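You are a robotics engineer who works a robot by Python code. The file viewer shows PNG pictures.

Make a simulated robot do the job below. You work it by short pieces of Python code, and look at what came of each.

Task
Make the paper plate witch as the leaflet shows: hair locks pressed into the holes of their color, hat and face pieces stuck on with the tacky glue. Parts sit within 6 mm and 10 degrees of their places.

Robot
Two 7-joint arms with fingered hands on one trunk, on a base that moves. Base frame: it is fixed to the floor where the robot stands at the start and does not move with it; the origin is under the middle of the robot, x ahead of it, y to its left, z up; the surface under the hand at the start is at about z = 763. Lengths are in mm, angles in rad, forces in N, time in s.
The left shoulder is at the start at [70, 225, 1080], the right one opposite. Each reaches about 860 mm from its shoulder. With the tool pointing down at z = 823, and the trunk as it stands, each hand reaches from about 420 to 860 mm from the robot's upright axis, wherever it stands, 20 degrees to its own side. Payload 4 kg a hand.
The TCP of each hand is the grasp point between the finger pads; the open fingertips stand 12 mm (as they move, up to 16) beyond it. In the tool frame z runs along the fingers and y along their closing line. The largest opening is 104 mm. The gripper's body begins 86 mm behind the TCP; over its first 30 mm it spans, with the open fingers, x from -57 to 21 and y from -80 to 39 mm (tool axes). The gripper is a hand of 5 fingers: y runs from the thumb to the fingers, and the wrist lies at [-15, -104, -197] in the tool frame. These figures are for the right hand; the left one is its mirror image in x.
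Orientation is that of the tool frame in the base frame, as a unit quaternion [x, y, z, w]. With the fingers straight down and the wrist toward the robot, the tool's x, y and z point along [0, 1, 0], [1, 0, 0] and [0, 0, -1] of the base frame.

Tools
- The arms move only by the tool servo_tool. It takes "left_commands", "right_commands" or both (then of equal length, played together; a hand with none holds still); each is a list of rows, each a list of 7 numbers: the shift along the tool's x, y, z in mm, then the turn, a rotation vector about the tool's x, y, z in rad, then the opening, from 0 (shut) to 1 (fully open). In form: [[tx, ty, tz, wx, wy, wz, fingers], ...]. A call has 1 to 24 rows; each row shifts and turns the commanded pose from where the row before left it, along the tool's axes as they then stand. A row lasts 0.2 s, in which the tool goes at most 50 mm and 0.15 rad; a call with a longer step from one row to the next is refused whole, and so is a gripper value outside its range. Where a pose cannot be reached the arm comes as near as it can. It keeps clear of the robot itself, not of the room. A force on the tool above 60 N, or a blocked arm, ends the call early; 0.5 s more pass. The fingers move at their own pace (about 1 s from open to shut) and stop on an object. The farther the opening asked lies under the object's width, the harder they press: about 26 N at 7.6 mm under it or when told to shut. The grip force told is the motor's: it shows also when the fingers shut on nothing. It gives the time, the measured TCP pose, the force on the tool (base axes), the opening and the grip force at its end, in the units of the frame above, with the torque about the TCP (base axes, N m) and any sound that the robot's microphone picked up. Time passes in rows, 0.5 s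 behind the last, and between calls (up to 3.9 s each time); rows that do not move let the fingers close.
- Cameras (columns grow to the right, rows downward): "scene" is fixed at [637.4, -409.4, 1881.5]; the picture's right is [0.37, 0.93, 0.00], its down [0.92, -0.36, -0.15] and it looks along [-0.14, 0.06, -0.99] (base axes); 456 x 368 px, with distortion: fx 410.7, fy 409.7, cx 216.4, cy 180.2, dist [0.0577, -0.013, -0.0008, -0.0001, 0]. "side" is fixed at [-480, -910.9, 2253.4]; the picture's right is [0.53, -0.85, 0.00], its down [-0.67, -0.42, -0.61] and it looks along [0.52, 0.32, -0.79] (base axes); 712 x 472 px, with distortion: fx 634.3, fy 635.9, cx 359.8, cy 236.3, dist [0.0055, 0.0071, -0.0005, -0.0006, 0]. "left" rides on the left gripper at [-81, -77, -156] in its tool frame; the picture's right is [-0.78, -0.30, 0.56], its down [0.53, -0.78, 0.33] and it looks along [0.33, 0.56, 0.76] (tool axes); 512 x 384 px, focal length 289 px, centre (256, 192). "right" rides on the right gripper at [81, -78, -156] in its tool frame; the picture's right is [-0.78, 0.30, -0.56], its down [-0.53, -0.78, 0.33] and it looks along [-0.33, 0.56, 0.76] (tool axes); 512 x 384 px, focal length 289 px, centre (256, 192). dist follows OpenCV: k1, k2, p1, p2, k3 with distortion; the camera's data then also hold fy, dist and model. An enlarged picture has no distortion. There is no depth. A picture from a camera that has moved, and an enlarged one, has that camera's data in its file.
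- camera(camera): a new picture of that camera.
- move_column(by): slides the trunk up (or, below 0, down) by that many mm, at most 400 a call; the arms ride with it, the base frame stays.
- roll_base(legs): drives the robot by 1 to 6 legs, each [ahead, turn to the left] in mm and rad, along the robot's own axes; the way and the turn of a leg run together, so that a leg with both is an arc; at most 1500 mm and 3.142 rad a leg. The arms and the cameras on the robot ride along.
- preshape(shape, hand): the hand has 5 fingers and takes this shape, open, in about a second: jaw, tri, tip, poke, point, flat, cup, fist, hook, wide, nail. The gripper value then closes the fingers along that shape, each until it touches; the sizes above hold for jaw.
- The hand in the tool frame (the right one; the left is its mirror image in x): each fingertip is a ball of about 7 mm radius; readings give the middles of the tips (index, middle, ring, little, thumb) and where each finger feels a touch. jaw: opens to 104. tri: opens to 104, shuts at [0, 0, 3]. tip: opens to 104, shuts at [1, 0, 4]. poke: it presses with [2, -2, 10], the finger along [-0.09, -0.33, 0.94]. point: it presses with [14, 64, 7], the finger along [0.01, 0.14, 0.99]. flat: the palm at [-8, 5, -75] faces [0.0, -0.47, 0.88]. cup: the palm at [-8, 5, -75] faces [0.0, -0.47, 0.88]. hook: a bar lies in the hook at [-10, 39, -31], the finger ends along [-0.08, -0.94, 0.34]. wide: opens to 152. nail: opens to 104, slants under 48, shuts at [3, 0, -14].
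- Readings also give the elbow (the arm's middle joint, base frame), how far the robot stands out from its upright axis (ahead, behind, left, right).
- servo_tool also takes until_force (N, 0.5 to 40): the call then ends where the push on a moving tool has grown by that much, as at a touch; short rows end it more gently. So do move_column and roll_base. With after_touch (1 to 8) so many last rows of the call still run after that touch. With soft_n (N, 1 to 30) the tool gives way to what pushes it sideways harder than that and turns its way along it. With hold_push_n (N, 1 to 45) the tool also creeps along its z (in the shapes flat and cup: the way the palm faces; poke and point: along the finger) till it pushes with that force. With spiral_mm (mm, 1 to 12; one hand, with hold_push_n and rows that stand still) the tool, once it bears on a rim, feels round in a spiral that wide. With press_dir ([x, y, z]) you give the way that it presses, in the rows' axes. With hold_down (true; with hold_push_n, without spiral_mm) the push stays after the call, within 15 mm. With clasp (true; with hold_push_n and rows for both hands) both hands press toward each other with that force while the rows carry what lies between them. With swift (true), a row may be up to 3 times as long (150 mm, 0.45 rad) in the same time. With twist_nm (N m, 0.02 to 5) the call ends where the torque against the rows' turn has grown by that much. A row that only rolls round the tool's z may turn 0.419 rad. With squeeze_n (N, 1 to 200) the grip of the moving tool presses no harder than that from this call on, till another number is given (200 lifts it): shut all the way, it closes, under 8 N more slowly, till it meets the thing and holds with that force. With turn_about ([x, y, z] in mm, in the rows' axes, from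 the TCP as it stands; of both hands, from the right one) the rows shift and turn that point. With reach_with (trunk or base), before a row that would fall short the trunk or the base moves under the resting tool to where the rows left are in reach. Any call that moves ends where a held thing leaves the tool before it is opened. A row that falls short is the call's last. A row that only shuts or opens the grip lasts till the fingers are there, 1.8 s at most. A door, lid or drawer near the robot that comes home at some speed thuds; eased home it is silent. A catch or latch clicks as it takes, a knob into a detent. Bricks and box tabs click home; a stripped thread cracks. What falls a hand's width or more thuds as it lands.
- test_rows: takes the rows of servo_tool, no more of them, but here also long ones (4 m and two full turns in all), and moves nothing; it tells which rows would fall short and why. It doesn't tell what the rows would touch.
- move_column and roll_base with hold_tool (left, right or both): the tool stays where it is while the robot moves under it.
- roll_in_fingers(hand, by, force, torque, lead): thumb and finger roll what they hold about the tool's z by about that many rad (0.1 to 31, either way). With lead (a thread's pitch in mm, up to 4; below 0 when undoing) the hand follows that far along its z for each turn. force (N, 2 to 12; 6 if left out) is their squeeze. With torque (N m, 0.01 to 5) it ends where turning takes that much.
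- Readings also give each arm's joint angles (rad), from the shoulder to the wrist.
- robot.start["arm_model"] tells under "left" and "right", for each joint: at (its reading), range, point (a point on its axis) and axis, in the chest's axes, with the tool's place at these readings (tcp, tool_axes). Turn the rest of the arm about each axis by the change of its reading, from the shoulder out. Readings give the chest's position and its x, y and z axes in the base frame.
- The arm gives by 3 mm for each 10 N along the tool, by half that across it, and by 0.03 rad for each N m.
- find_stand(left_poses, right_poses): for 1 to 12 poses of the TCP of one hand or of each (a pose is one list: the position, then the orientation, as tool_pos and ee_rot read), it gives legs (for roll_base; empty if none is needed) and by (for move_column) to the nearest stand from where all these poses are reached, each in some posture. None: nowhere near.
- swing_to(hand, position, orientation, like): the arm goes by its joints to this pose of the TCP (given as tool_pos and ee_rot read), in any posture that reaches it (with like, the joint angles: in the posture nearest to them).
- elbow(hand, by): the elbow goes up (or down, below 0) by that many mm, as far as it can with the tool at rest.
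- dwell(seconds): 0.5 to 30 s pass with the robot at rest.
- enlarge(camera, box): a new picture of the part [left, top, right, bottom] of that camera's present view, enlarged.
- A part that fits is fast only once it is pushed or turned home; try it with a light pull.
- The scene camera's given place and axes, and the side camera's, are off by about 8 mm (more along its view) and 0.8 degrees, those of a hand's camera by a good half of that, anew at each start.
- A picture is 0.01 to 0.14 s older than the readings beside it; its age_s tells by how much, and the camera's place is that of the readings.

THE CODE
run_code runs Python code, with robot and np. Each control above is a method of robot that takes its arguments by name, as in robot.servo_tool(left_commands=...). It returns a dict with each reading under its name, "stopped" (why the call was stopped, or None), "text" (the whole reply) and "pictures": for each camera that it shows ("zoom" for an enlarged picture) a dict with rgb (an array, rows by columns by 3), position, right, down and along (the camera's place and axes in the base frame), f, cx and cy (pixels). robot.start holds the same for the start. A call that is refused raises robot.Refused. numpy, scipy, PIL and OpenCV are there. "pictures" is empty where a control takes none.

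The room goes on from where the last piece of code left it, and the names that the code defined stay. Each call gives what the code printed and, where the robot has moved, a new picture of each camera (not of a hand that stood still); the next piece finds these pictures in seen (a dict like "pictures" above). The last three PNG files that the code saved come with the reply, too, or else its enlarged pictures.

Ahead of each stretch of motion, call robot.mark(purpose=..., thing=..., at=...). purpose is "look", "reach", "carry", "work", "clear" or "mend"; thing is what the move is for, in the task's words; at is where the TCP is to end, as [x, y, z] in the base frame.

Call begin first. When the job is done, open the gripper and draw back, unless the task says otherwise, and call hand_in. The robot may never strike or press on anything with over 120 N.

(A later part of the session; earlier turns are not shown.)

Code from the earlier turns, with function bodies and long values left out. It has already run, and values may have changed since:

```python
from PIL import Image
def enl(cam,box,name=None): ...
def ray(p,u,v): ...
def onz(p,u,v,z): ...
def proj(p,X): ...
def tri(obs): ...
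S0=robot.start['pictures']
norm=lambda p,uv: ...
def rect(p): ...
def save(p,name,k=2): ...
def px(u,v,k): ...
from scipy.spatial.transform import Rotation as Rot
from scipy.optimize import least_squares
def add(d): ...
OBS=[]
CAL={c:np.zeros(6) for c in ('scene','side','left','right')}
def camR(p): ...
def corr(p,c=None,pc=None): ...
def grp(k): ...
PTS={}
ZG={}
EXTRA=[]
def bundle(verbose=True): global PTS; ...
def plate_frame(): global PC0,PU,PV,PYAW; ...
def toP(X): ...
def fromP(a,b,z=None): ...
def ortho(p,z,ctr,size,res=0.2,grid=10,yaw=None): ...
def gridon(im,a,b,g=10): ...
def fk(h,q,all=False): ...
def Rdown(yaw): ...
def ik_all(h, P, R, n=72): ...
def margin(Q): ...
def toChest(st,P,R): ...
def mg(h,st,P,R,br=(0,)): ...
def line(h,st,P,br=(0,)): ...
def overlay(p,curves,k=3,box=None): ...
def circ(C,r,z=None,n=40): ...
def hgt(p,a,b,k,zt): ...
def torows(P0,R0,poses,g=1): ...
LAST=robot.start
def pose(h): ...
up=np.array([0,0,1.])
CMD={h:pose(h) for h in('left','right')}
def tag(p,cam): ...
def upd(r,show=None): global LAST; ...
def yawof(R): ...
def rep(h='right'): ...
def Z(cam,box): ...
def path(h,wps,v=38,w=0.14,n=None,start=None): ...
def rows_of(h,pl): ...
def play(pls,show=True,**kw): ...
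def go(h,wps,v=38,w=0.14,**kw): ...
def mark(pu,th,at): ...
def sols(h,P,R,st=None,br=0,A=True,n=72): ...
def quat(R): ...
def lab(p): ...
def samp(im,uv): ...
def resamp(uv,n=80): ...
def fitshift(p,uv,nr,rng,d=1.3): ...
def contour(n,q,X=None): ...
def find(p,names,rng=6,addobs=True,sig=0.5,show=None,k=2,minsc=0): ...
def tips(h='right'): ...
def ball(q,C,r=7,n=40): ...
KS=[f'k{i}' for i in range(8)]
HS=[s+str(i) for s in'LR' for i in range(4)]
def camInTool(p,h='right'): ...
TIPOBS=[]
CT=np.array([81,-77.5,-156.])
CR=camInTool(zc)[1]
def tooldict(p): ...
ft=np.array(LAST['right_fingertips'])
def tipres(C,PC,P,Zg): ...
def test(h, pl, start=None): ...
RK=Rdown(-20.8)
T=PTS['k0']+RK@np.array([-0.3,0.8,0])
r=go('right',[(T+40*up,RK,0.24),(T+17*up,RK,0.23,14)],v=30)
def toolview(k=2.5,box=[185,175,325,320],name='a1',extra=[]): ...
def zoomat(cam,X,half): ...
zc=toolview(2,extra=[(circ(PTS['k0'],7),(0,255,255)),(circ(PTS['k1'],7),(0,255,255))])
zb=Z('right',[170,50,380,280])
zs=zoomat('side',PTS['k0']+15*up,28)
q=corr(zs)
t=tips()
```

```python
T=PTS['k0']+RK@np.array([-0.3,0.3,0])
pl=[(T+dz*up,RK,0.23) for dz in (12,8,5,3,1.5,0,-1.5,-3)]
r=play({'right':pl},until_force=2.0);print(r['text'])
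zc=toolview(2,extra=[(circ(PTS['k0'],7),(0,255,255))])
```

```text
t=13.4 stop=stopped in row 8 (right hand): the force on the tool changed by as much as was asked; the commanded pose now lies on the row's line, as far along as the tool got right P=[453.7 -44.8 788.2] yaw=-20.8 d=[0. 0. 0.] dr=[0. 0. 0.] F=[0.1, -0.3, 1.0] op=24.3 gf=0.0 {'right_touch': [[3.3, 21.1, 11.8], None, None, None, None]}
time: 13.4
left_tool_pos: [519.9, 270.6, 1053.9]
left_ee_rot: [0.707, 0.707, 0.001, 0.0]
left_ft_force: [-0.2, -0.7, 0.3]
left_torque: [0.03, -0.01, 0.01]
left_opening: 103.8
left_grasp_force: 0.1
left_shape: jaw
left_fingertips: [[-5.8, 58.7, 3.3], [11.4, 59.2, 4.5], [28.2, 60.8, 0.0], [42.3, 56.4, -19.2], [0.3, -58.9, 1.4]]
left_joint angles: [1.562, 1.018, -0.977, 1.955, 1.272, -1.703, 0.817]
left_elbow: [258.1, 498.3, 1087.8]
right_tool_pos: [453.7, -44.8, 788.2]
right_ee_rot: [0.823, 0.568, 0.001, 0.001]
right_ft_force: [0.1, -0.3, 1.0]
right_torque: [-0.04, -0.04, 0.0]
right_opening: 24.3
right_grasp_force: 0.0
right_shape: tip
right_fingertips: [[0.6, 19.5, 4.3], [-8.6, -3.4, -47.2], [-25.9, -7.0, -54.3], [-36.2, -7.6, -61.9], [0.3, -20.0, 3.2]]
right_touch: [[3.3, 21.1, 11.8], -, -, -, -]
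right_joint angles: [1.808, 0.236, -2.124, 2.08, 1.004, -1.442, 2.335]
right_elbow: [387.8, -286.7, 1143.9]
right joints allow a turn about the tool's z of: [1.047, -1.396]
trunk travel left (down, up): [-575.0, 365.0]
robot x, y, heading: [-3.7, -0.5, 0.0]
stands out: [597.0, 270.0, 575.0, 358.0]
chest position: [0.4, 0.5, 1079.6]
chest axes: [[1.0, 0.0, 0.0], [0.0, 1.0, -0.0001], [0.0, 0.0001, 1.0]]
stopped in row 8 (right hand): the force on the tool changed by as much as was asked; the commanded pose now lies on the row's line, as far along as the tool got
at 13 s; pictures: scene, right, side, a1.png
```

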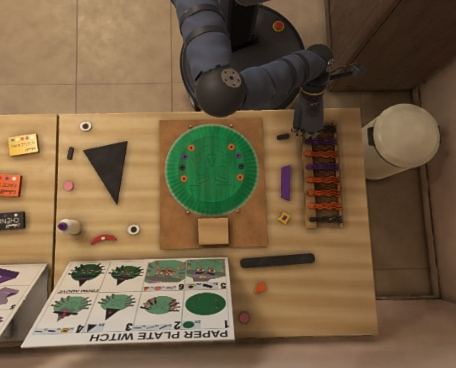

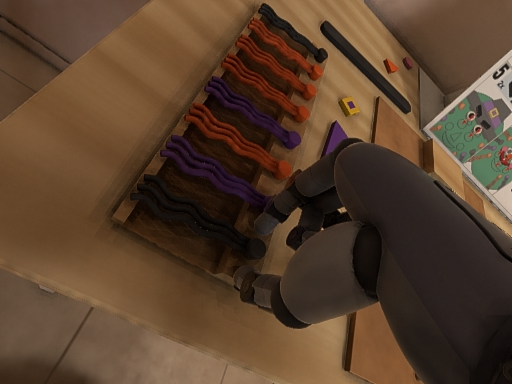

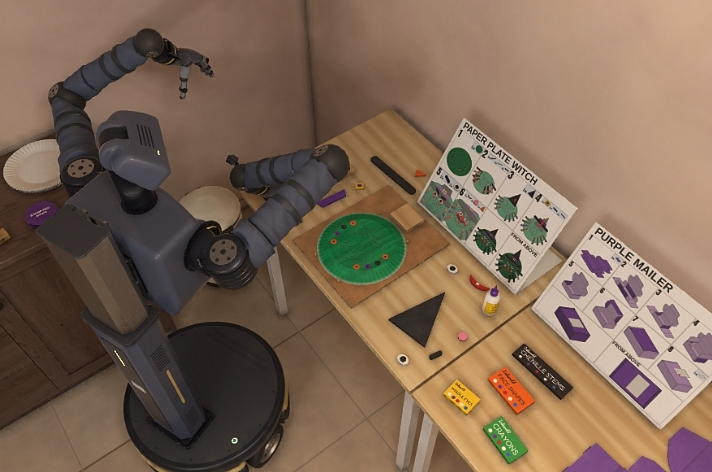

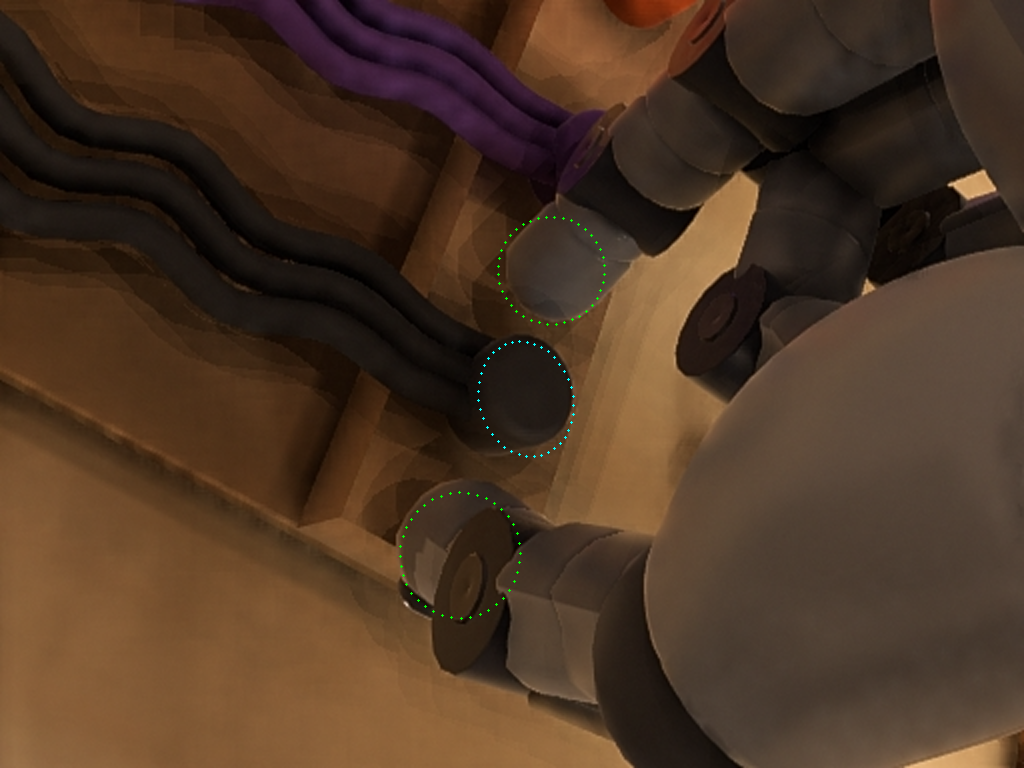

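```python
T=np.array([*T[:2],788.8])
CMD['right']=(np.array([*T[:2],788.2]),RK)
r=play({'right':[(T,RK,0.23),(T,RK,0.0),(T,RK,0.0)]},squeeze_n=14);print(LAST['right_fingertips'])
zg=toolview(2,name='a0')
mark('carry','black hair lock',PTS['L1']+10*up)
r=play({'right':[(T+dz*up,RK,0.0) for dz in (4,10,18,28,38)]});print(LAST['right_fingertips'])
zh=toolview(2,box=[110,140,320,310],name='a1')
```

```text
t=14.9 stop=None right P=[453.9 -45.1 789.4] yaw=-20.8 d=[ 0.06 -0.22  0.6 ] dr=[ 1.14 -1.65  0.41] F=[1.6, 0.1, 0.4] op=9.7 gf=14.2 {'right_touch': [[0.0, 6.1, 4.5], None, None, None, [-0.7, -6.3, 3.3]]}
[[1.2, 9.4, 4.4], [-8.5, -3.2, -50.7], [-24.8, -7.1, -59.5], [-35.6, -7.2, -66.6], [-0.2, -12.0, 3.2]]
t=16.3 stop=None right P=[454.4 -44.9 828.7] yaw=-20.8 d=[ 0.56 -0.02  1.9 ] dr=[ 1.14 -1.65  0.41] F=[1.0, 0.0, -0.2] op=9.3 gf=14.0 {'right_touch': [[0.2, 6.4, 4.1], None, None, None, [-1.0, -7.1, 3.7]]}
[[1.2, 9.4, 4.4], [-7.4, -1.5, -59.1], [-25.1, -5.2, -64.3], [-37.1, -6.0, -69.9], [-0.2, -12.0, 3.2]]
at 16 s; pictures: scene, right, side, a0.png, a1.png
```

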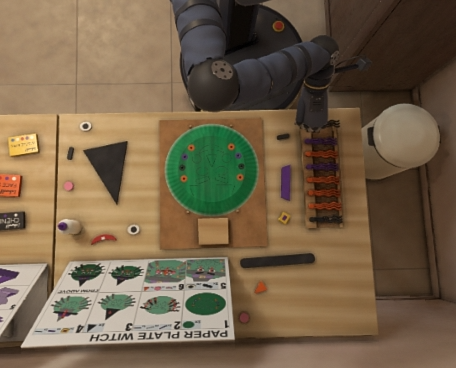

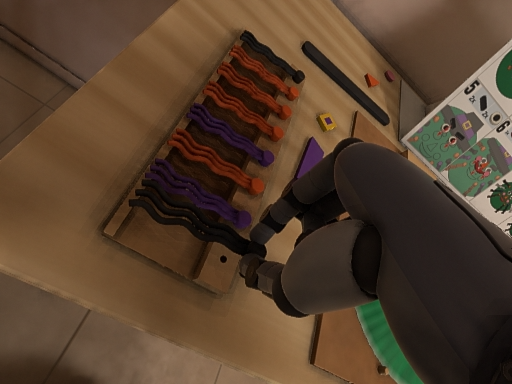

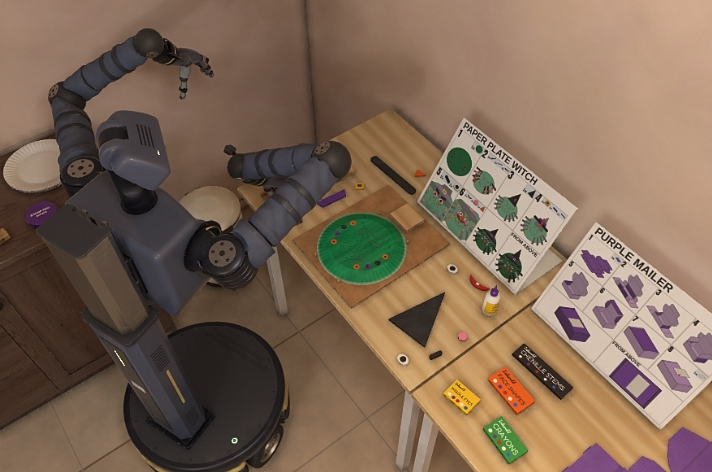

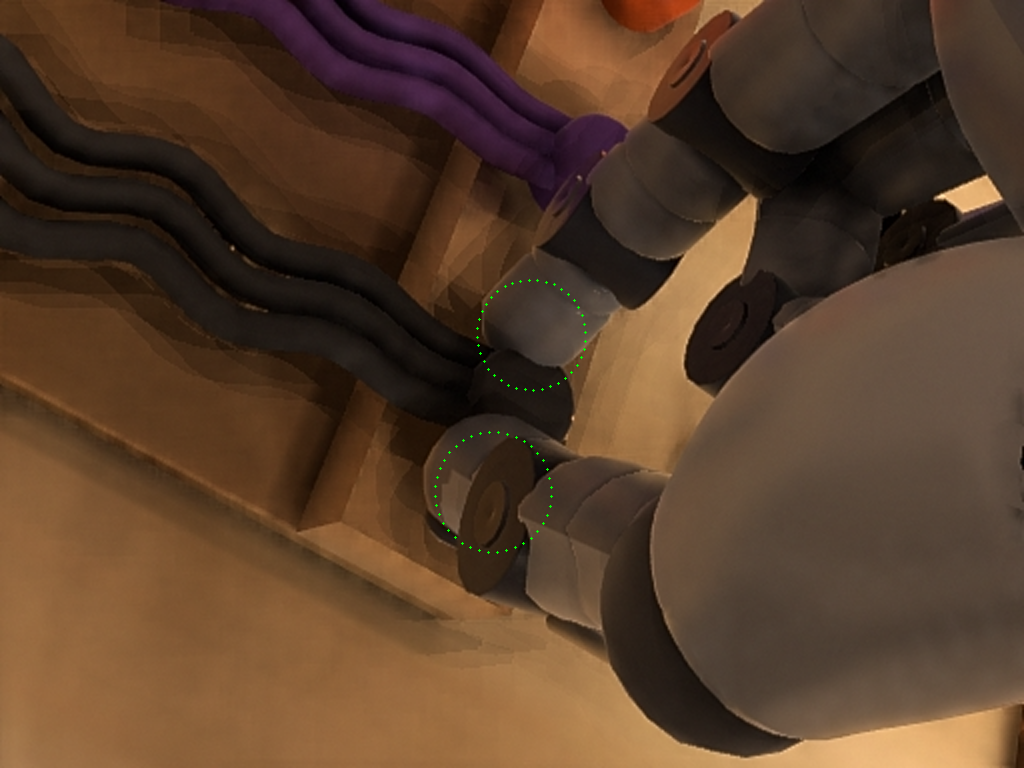

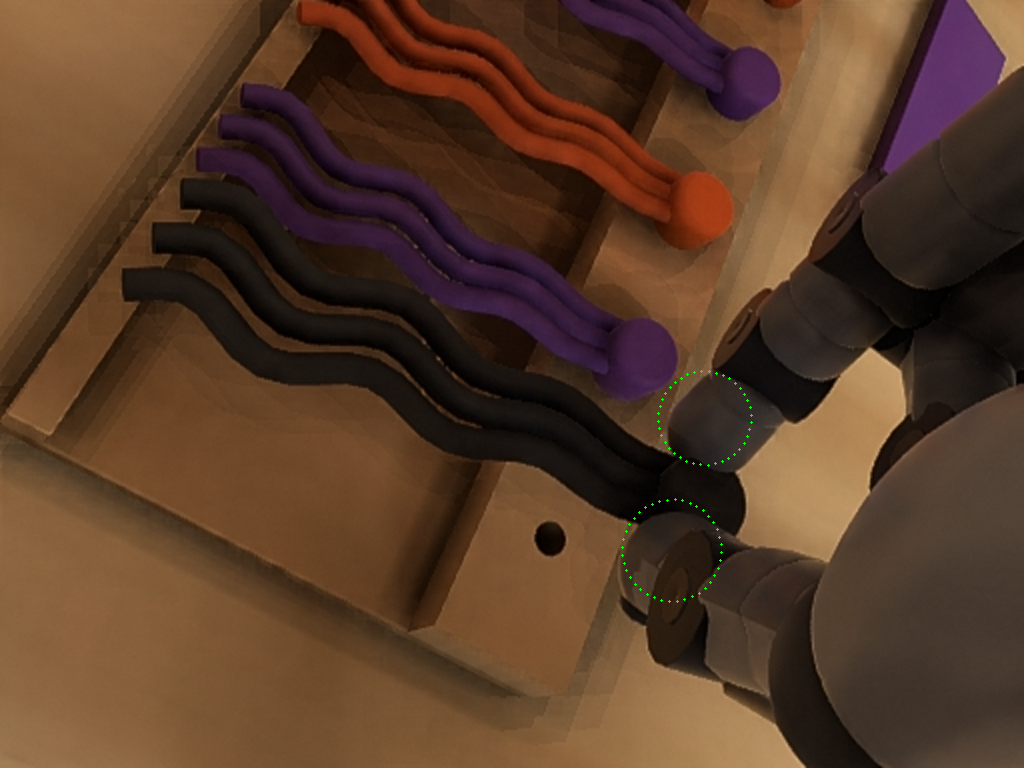

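```python
o=find(zh,['k1','k2','k3'],rng=3)
q=corr(zh)
E1=np.array([onz(q,*px(u,v,2),783) for u,v in((245,96),(222,127),(198,158))])
ENDS=(E1-PTS['k1'])@RK;print('ends in lock frame',ENDS)
def inhand(z,pts,k=2):
    q=corr(tooldict(z));uv=np.array([px(u,v,k) for u,v in pts])
    def f(x):
        Rr=Rot.from_euler('zy',x[:2],degrees=True).as_matrix()
        return np.r_[(proj(q,np.array([x[2],x[3],HZ])+ENDS@Rr.T)-uv).ravel(),(x[2]-0)*1,(x[3]+.3)*1]
    s=least_squares(f,[0,0,0,0]);print('yaw(tool z), pitch, x, y',s.x,'res',np.abs(s.fun).max());return s.x
HZ=1.7
inhand(zh,((184,193),(155,237),(125,283)))
zs=zoomat('scene',pose('right')[0],40);save(zs,'a0',2)
zs=zoomat('side',pose('right')[0],40);save(zs,'a1',1.5)
```

```text
k1 shift mm [-1.14 -1.55] score 5.3; k2 shift mm [-1.   -1.09] score 5.0; k3 shift mm [-0.86 -1.28] score 6.0; 
ends in lock frame [[ 80.97   2.11   5.29]
 [ 81.19  -5.13   5.29]
 [ 81.52 -12.21   5.29]]
yaw(tool z), pitch, x, y [-2.22  1.46  1.18 -0.07] res 1.1781597393167103
at 16 s; pictures: a0.png, a1.png
```

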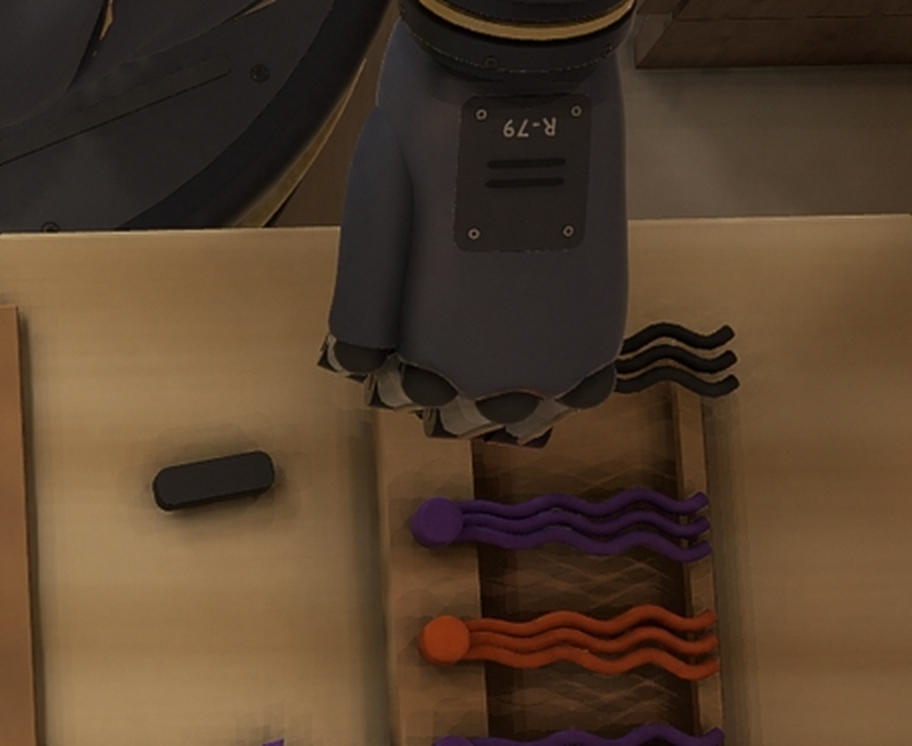

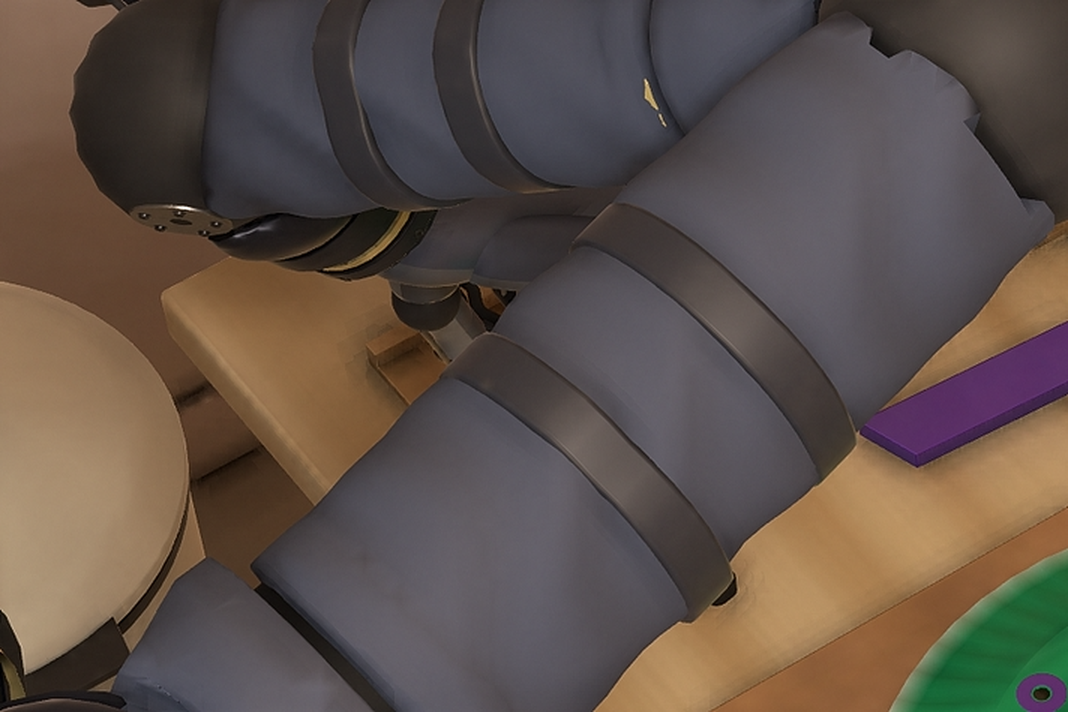

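```python
RL=Rdown(3.3);T=PTS['L1'].copy();T[2]=0
pl=path('right',[(np.array([470,-160,838]),Rdown(-7),0),(T+826*up,RL,0),(T+816*up,RL,0,10)],v=32)
print(test('right',pl))
r=play({'right':pl})
zb=Z('right',[110,110,400,384]);save(zb,'a0',2)
zc=toolview(2,extra=[(circ(PTS[n],8.8),(0,255,255)) for n in HS])
zs=zoomat('side',pose('right')[0],30);save(zs,'a2',1.5)
```

```text
every row is in reach
t=18.3 stop=None right P=[ 482.7 -251.4  816. ] yaw=3.1 d=[-0.22  0.37  0.  ] dr=[ 2.75  2.91 -3.86] F=[-0.5, -0.1, -0.2] op=9.3 gf=14.2 {'right_touch': [[0.3, 6.1, 3.3], None, None, None, [0.0, -7.2, 3.1]]}
at 18 s; pictures: scene, right, side, a0.png, a1.png, a2.png
```

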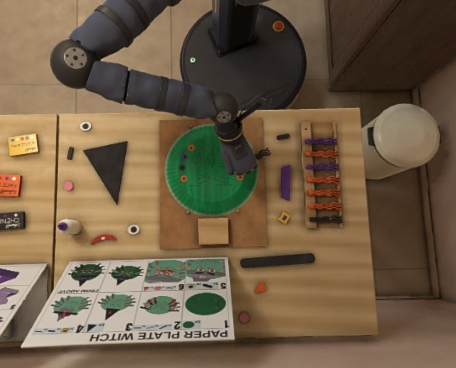

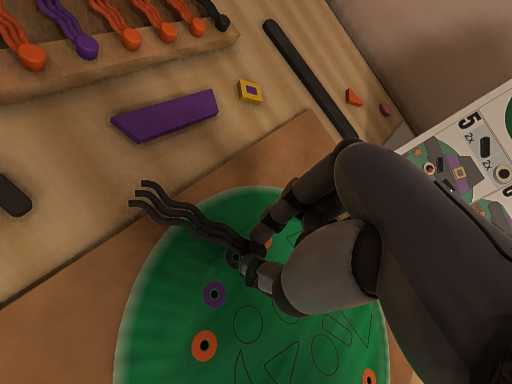

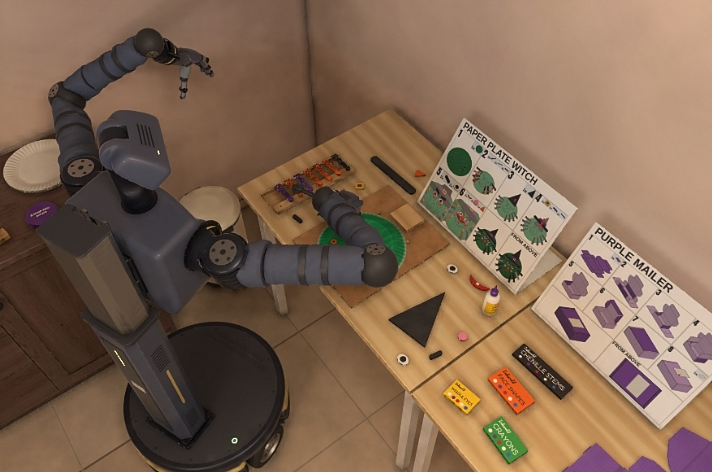

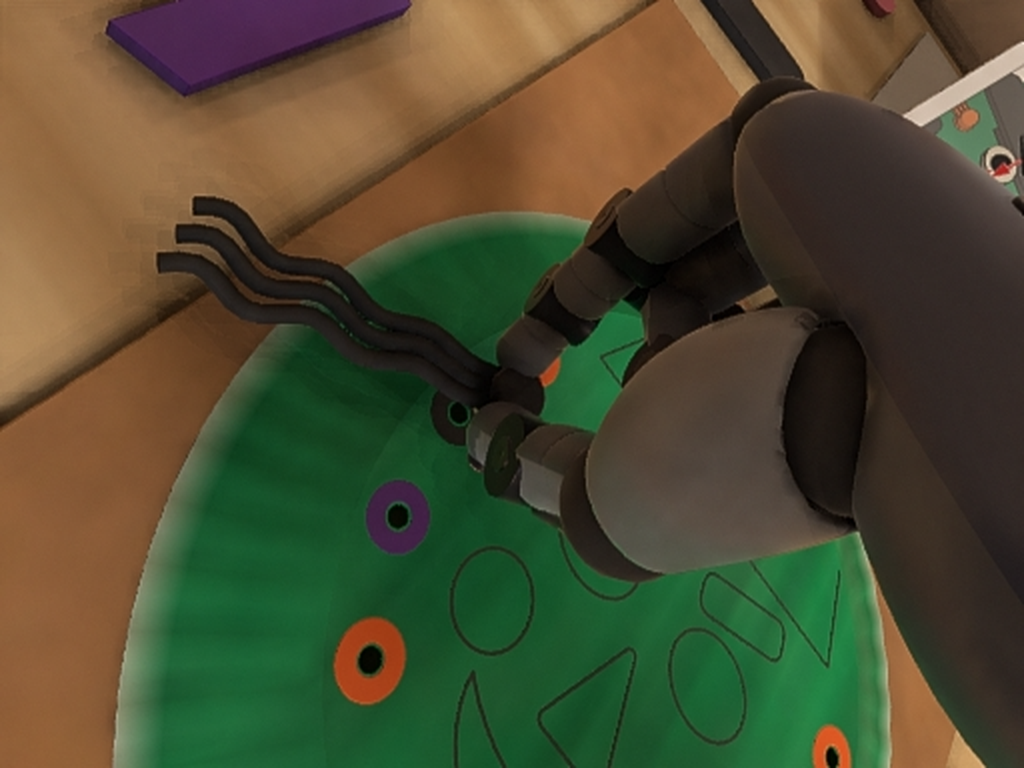

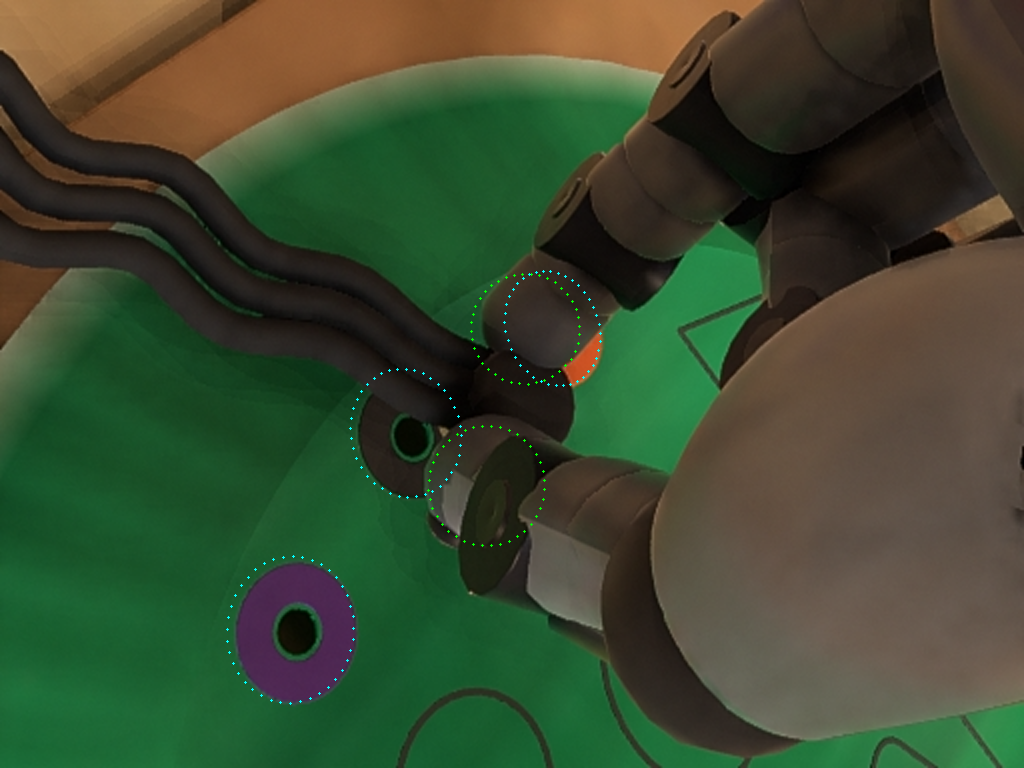

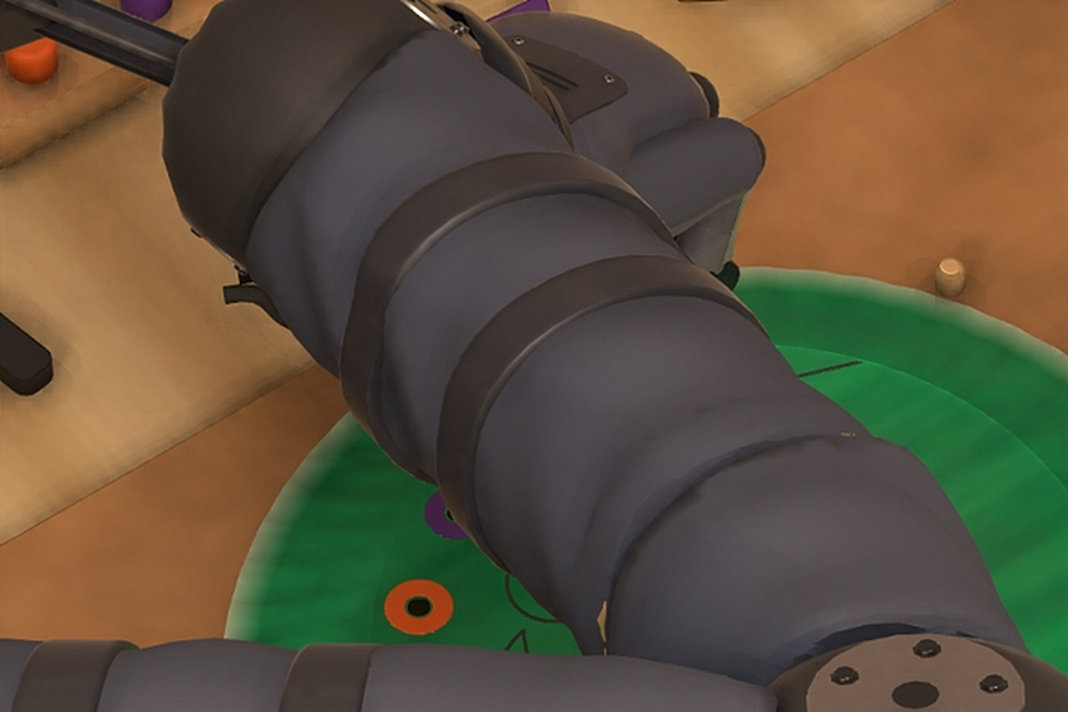

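```python
_c0=contour
def contour(n,q,X=None):
    if n[0] in 'LR': return resamp(proj(q,circ(PTS[n] if X is None else X,8.5)))
    return _c0(n,q,X)
o=find(zb,['L2','L3','R3','PchkL'],rng=3);OBS.append(('L1',zc,*px(411,436,2),0.6))
zk=Z('right',[0,0,260,130]);o=find(zk,KS[2:],rng=3)
ZPRI=2.;EXTRA[:]=[tipres,lambda C,PC,P,Zg:[(Zg['lock']-786.8)/0.8]]
bundle();plate_frame()
def intool(z,uv,zt): return onz(corr(tooldict(z)),*uv,zt)
print('head before closing',intool(zc,px(522,390,2),1.4))
print('hole in tool',intool(zc,px(411,436,2),pose('right')[0][2]-ZG['plate']),PTS['L1'])
```

```text
L2 shift mm [ 0.01 -0.81] score 7.1; L3 shift mm [ 0.1  -0.67] score 9.1; PchkL shift mm [-0.23  0.47] score 4.7; 
k2 shift mm [-0.25 -1.14] score 5.4; k3 shift mm [-0.53 -1.15] score 6.2; k4 shift mm [-0.64 -1.15] score 5.7; k5 shift mm [-0.8  -1.32] score 5.7; k6 shift mm [-1.24 -1.36] score 6.0; k7 shift mm [-0.86 -1.08] score 8.0; 
scene [ 4.81 -1.37 -7.68 -8.83 14.16  8.87] sd [3.05 4.18 2.31 3.69 2.63 2.14]
side [ 3.64  0.04  8.36  0.57 -3.61 -4.49] sd [3.55 2.63 3.93 1.37 1.76 2.04]
left [ 2.11 -1.96 10.44 -0.27 -0.    1.71] sd [2.06 1.64 1.74 3.21 4.76 2.89]
right [-1.56 -1.76  0.44 -2.14 -7.08 -2.41] sd [0.73 0.74 1.29 1.97 1.8  2.05]
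{'blk': (np.float64(782.3), np.float64(1.0)), 'brd': (np.float64(766.4), np.float64(1.1)), 'face': (np.float64(768.3), np.float64(0.9)), 'lock': (np.float64(787.1), np.float64(0.7)), 'peg': (np.float64(774.8), np.float64(1.0)), 'plate': (np.float64(783.5), np.float64(0.8)), 'thin': (np.float64(767.8), np.float64(0.8))} cost 48.4 464 sd L0 [0.94 0.95 0.82]
head before closing [ 0.77 -1.25  1.4 ]
hole in tool [-1.35 -1.12 32.49] [ 483.21 -252.78  783.54]
at 18 s; pictures: 065_zoom.png
```

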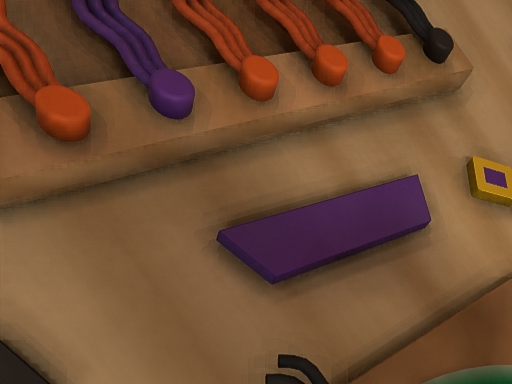

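```python
T=CMD['right'][0]+RL@np.array([-2.1,-0.1,0]);T[2]=0
mark('work','black hair lock',T+796*up)
pl=[(T+z*up,RL,0.) for z in (812,809,806.5,804,801.5,799,797,795.5,794)]
r=play({'right':pl},until_force=3.0)
zc=toolview(2,extra=[(circ(PTS[n],8.5),(0,255,255)) for n in HS])
```

```text
t=20.5 stop=None right P=[ 484.  -253.1  795.6] yaw=3.1 d=[1.06 0.77 1.6 ] dr=[ 2.83  0.08 -3.86] F=[0.7, -0.5, 1.0] op=9.3 gf=14.3 {'right_touch': [[0.2, 6.2, 4.4], None, None, None, [-0.9, -7.1, 3.2]]}
at 20 s; pictures: scene, right, side, a1.png
```

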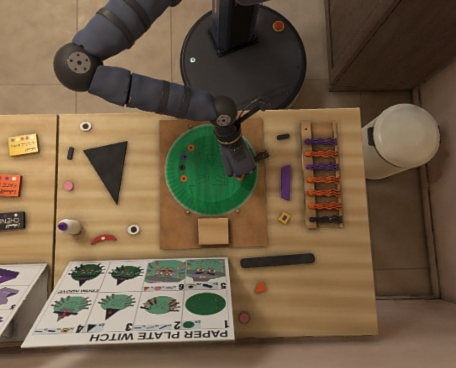

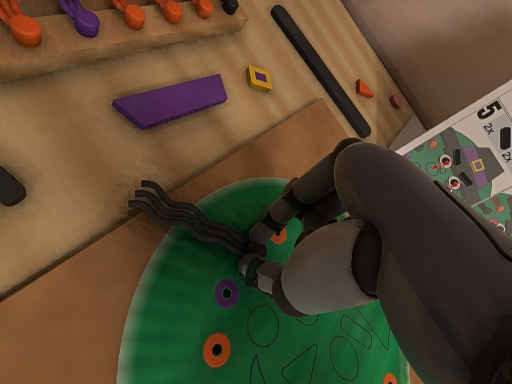

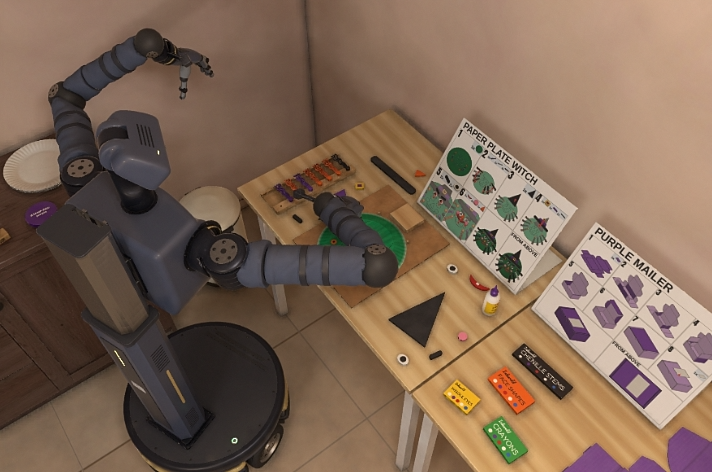

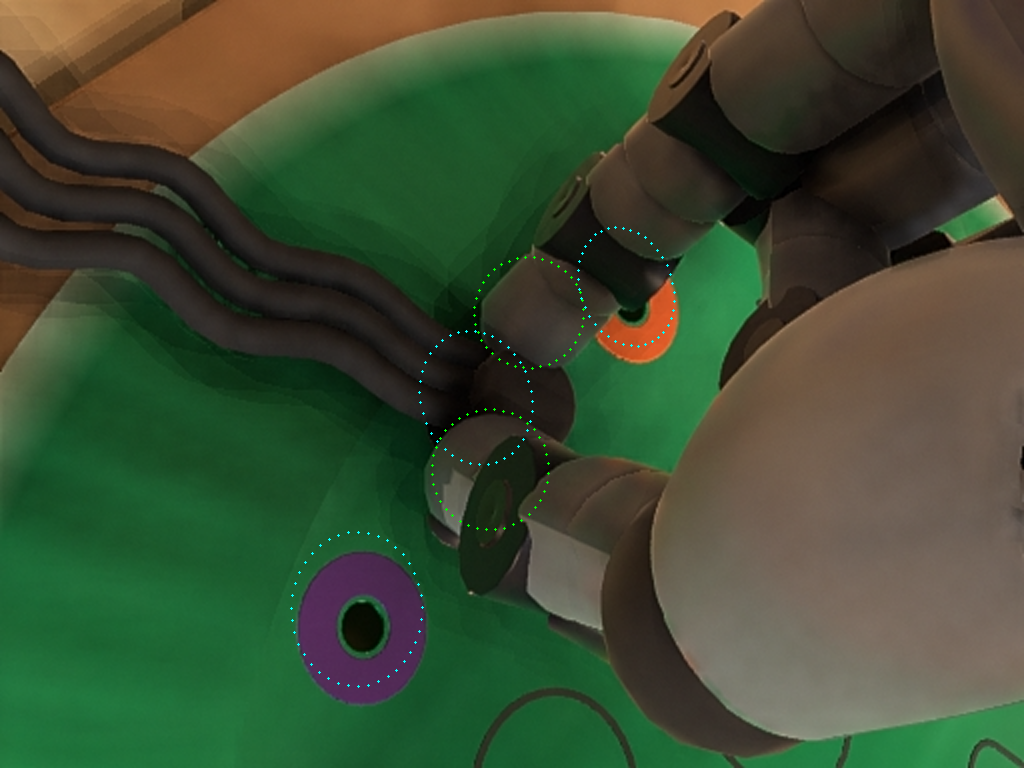

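```python
pl=[(T+z*up,RL,0.) for z in (793,792,791,790,789,788,787)]
r=play({'right':pl},until_force=9.0);print(r['text'])
zc=toolview(2)
```

```text
t=22.4 stop=stopped in row 7 (right hand): the force on the tool changed by as much as was asked; the commanded pose now lies on the row's line, as far along as the tool got right P=[ 484.2 -253.2  794. ] yaw=3.2 d=[0. 0. 0.] dr=[0. 0. 0.] F=[0.8, 0.1, 1.8] op=9.4 gf=14.3 {'right_touch': [[-0.3, 5.5, 4.1], None, None, None, [-1.7, -6.6, 2.8]], 'heard': 'snap'}
time: 22.4
left_tool_pos: [520.8, 271.0, 1055.7]
left_ee_rot: [0.707, 0.707, 0.001, 0.0]
left_ft_force: [1.1, -0.3, 0.0]
left_torque: [-0.05, 0.02, 0.02]
left_opening: 103.8
left_grasp_force: 0.1
left_shape: jaw
left_fingertips: [[-5.8, 58.7, 3.3], [11.4, 59.2, 4.5], [28.2, 60.8, 0.0], [42.3, 56.4, -19.2], [0.3, -58.9, 1.4]]
left_joint angles: [1.56, 1.018, -0.977, 1.955, 1.272, -1.703, 0.817]
left_elbow: [259.6, 498.5, 1091.7]
right_tool_pos: [484.2, -253.2, 794.0]
right_ee_rot: [0.687, 0.727, 0.003, 0.0]
right_ft_force: [0.8, 0.1, 1.8]
right_torque: [-0.03, 0.01, -0.02]
right_opening: 9.4
right_grasp_force: 14.3
right_shape: tip
right_fingertips: [[1.2, 9.4, 4.4], [-7.4, -1.5, -59.1], [-24.1, -4.2, -65.3], [-37.1, -6.0, -69.9], [-0.2, -12.0, 3.2]]
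right_touch: [[-0.3, 5.5, 4.1], -, -, -, [-1.7, -6.6, 2.8]]
right_joint angles: [1.763, 1.147, -2.119, 2.203, 0.735, -0.956, 1.332]
right_elbow: [220.8, -520.7, 1097.9]
right joints allow a turn about the tool's z of: [1.92, -0.524]
trunk travel left (down, up): [-576.0, 364.0]
robot x, y, heading: [-3.7, -0.5, 0.0]
stands out: [596.0, 270.0, 575.0, 593.0]
chest position: [-0.4, -0.2, 1080.1]
chest axes: [[1.0, 0.0, 0.0002], [0.0, 1.0, -0.0001], [-0.0002, 0.0001, 1.0]]
heard: snap
stopped in row 7 (right hand): the force on the tool changed by as much as was asked; the commanded pose now lies on the row's line, as far along as the tool got
at 22 s; pictures: scene, side, a1.png
```

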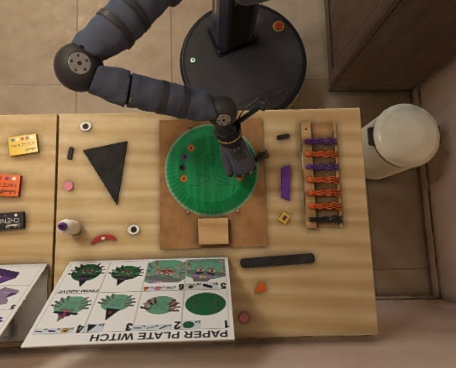

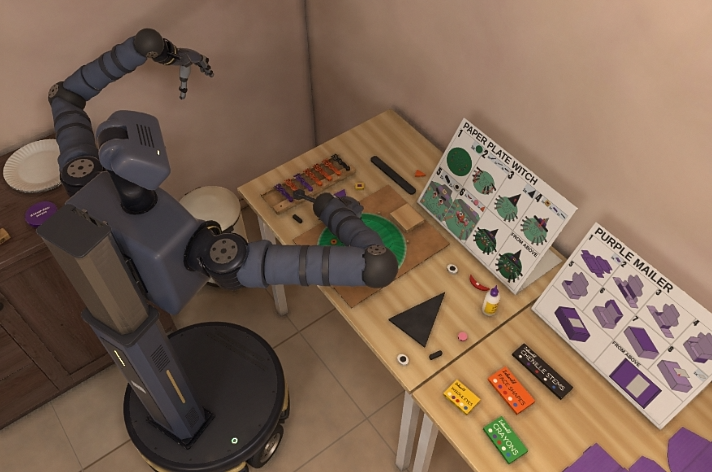

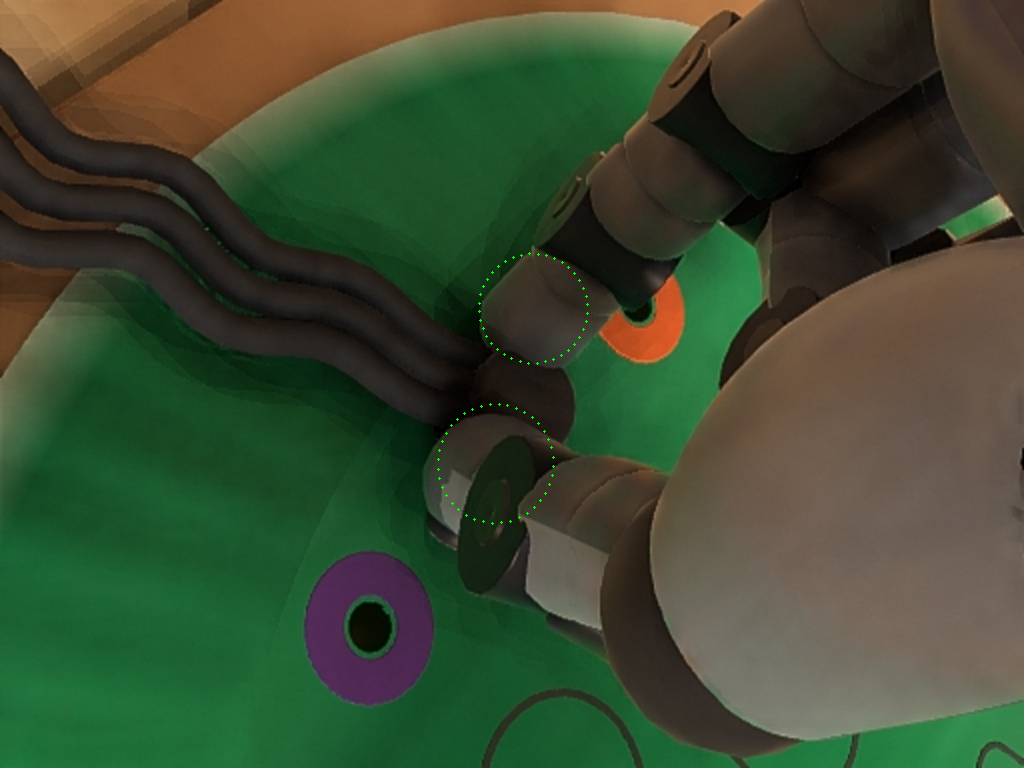

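```python
P0=np.array([T[0],T[1],794.]);CMD['right']=(P0,RL)
r=play({'right':[(P0+dz*up,RL,0.) for dz in (1.2,2.4,3.6)]},until_force=2.5)
zc2=toolview(2)
```

```text
t=23.3 stop=None right P=[ 483.  -254.9  796.5] yaw=3.1 d=[ 0.06 -1.03 -1.1 ] dr=[ 4.36 -4.12 -3.86] F=[-0.1, 0.3, 0.4] op=9.3 gf=14.4 {'right_touch': [[-0.6, 6.4, 3.9], None, None, None, [-0.4, -6.6, 2.1]]}
at 23 s; pictures: scene, side, a1.png
```

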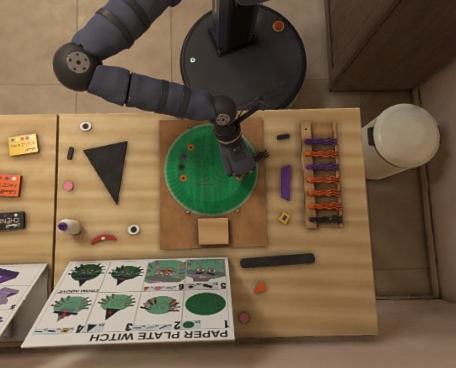

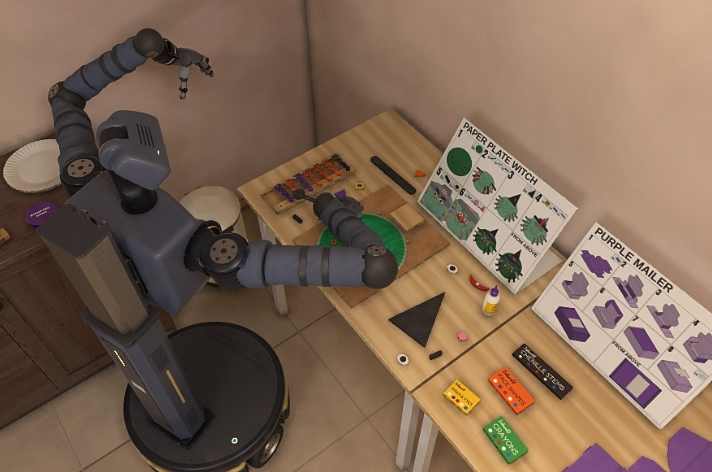

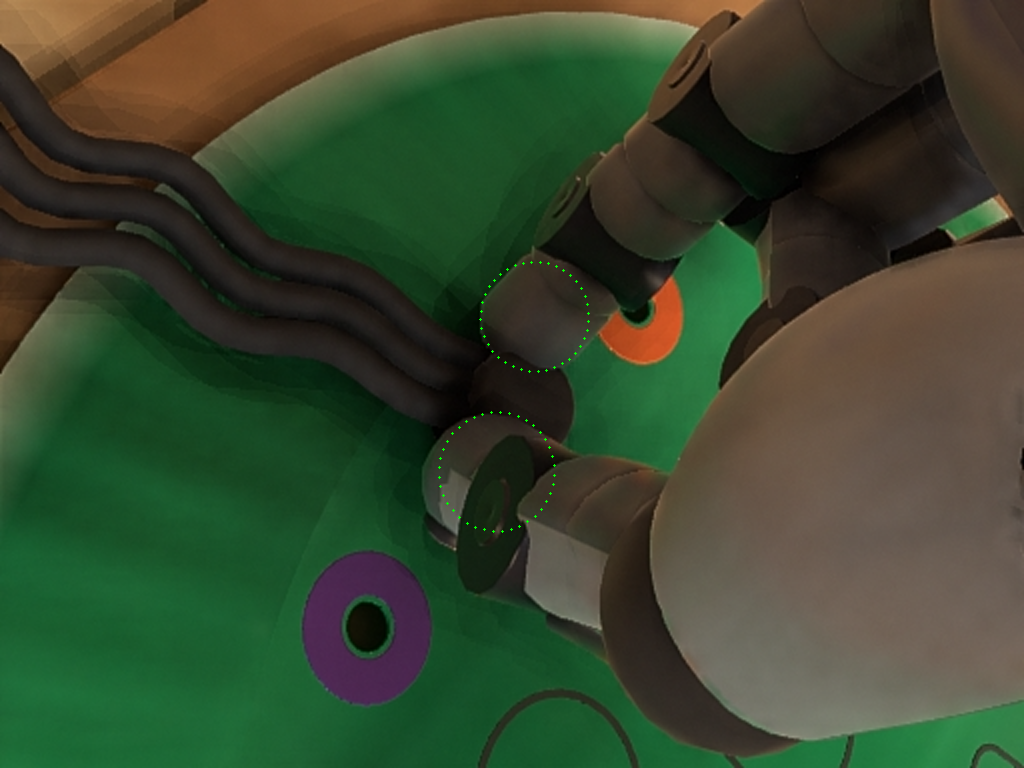

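```python
def release(P,R,g=0.22,lift=(6,16,30)):
    return [(P,R,0.),(P,R,g)]+[(P+dz*up,R,g) for dz in lift]
def hoverk(n,z=800): 
    X=PTS[n]+RK@np.array([-0.3,0.6,0]);X[2]=z;return X
P0=np.array([T[0],T[1],794.3])
mark('clear','black hair lock',P0+30*up)
r=play({'right':release(P0,RL)})
zb=Z('right',[110,110,400,384]);save(zb,'a0',2)
mark('reach','purple hair lock',hoverk('k1',789))
pl=path('right',[(np.array([485,-150,838]),Rdown(-10),.22),(hoverk('k1',818),RK,.22),(hoverk('k1',802),RK,.22,12)],v=34)
print(test('right',pl));r=play({'right':pl})
zc=toolview(2,extra=[(circ(PTS['k1'],7),(0,255,255))])
zs=zoomat('scene',PC0,65);im,a,b=ortho(zs,789,(-40,0),(280,220),0.25);Image.fromarray(gridon(im,a,b,20)).save('a2.png')
```

```text
t=25.4 stop=None right P=[ 482.  -254.1  825.3] yaw=3.1 d=[-0.94 -0.23  1.  ] dr=[ 1.62 -7.03 -3.86] F=[0.5, -0.5, -0.8] op=23.5 gf=0.2 {}
every row is in reach
t=27.4 stop=None right P=[487.1 -57.6 801.5] yaw=-20.8 d=[-0.6   0.88 -0.5 ] dr=[-6.7   2.67  0.41] F=[0.2, -0.6, 0.2] op=23.5 gf=0.0 {}
at 27 s; pictures: scene, right, side, a0.png, a1.png, a2.png
```

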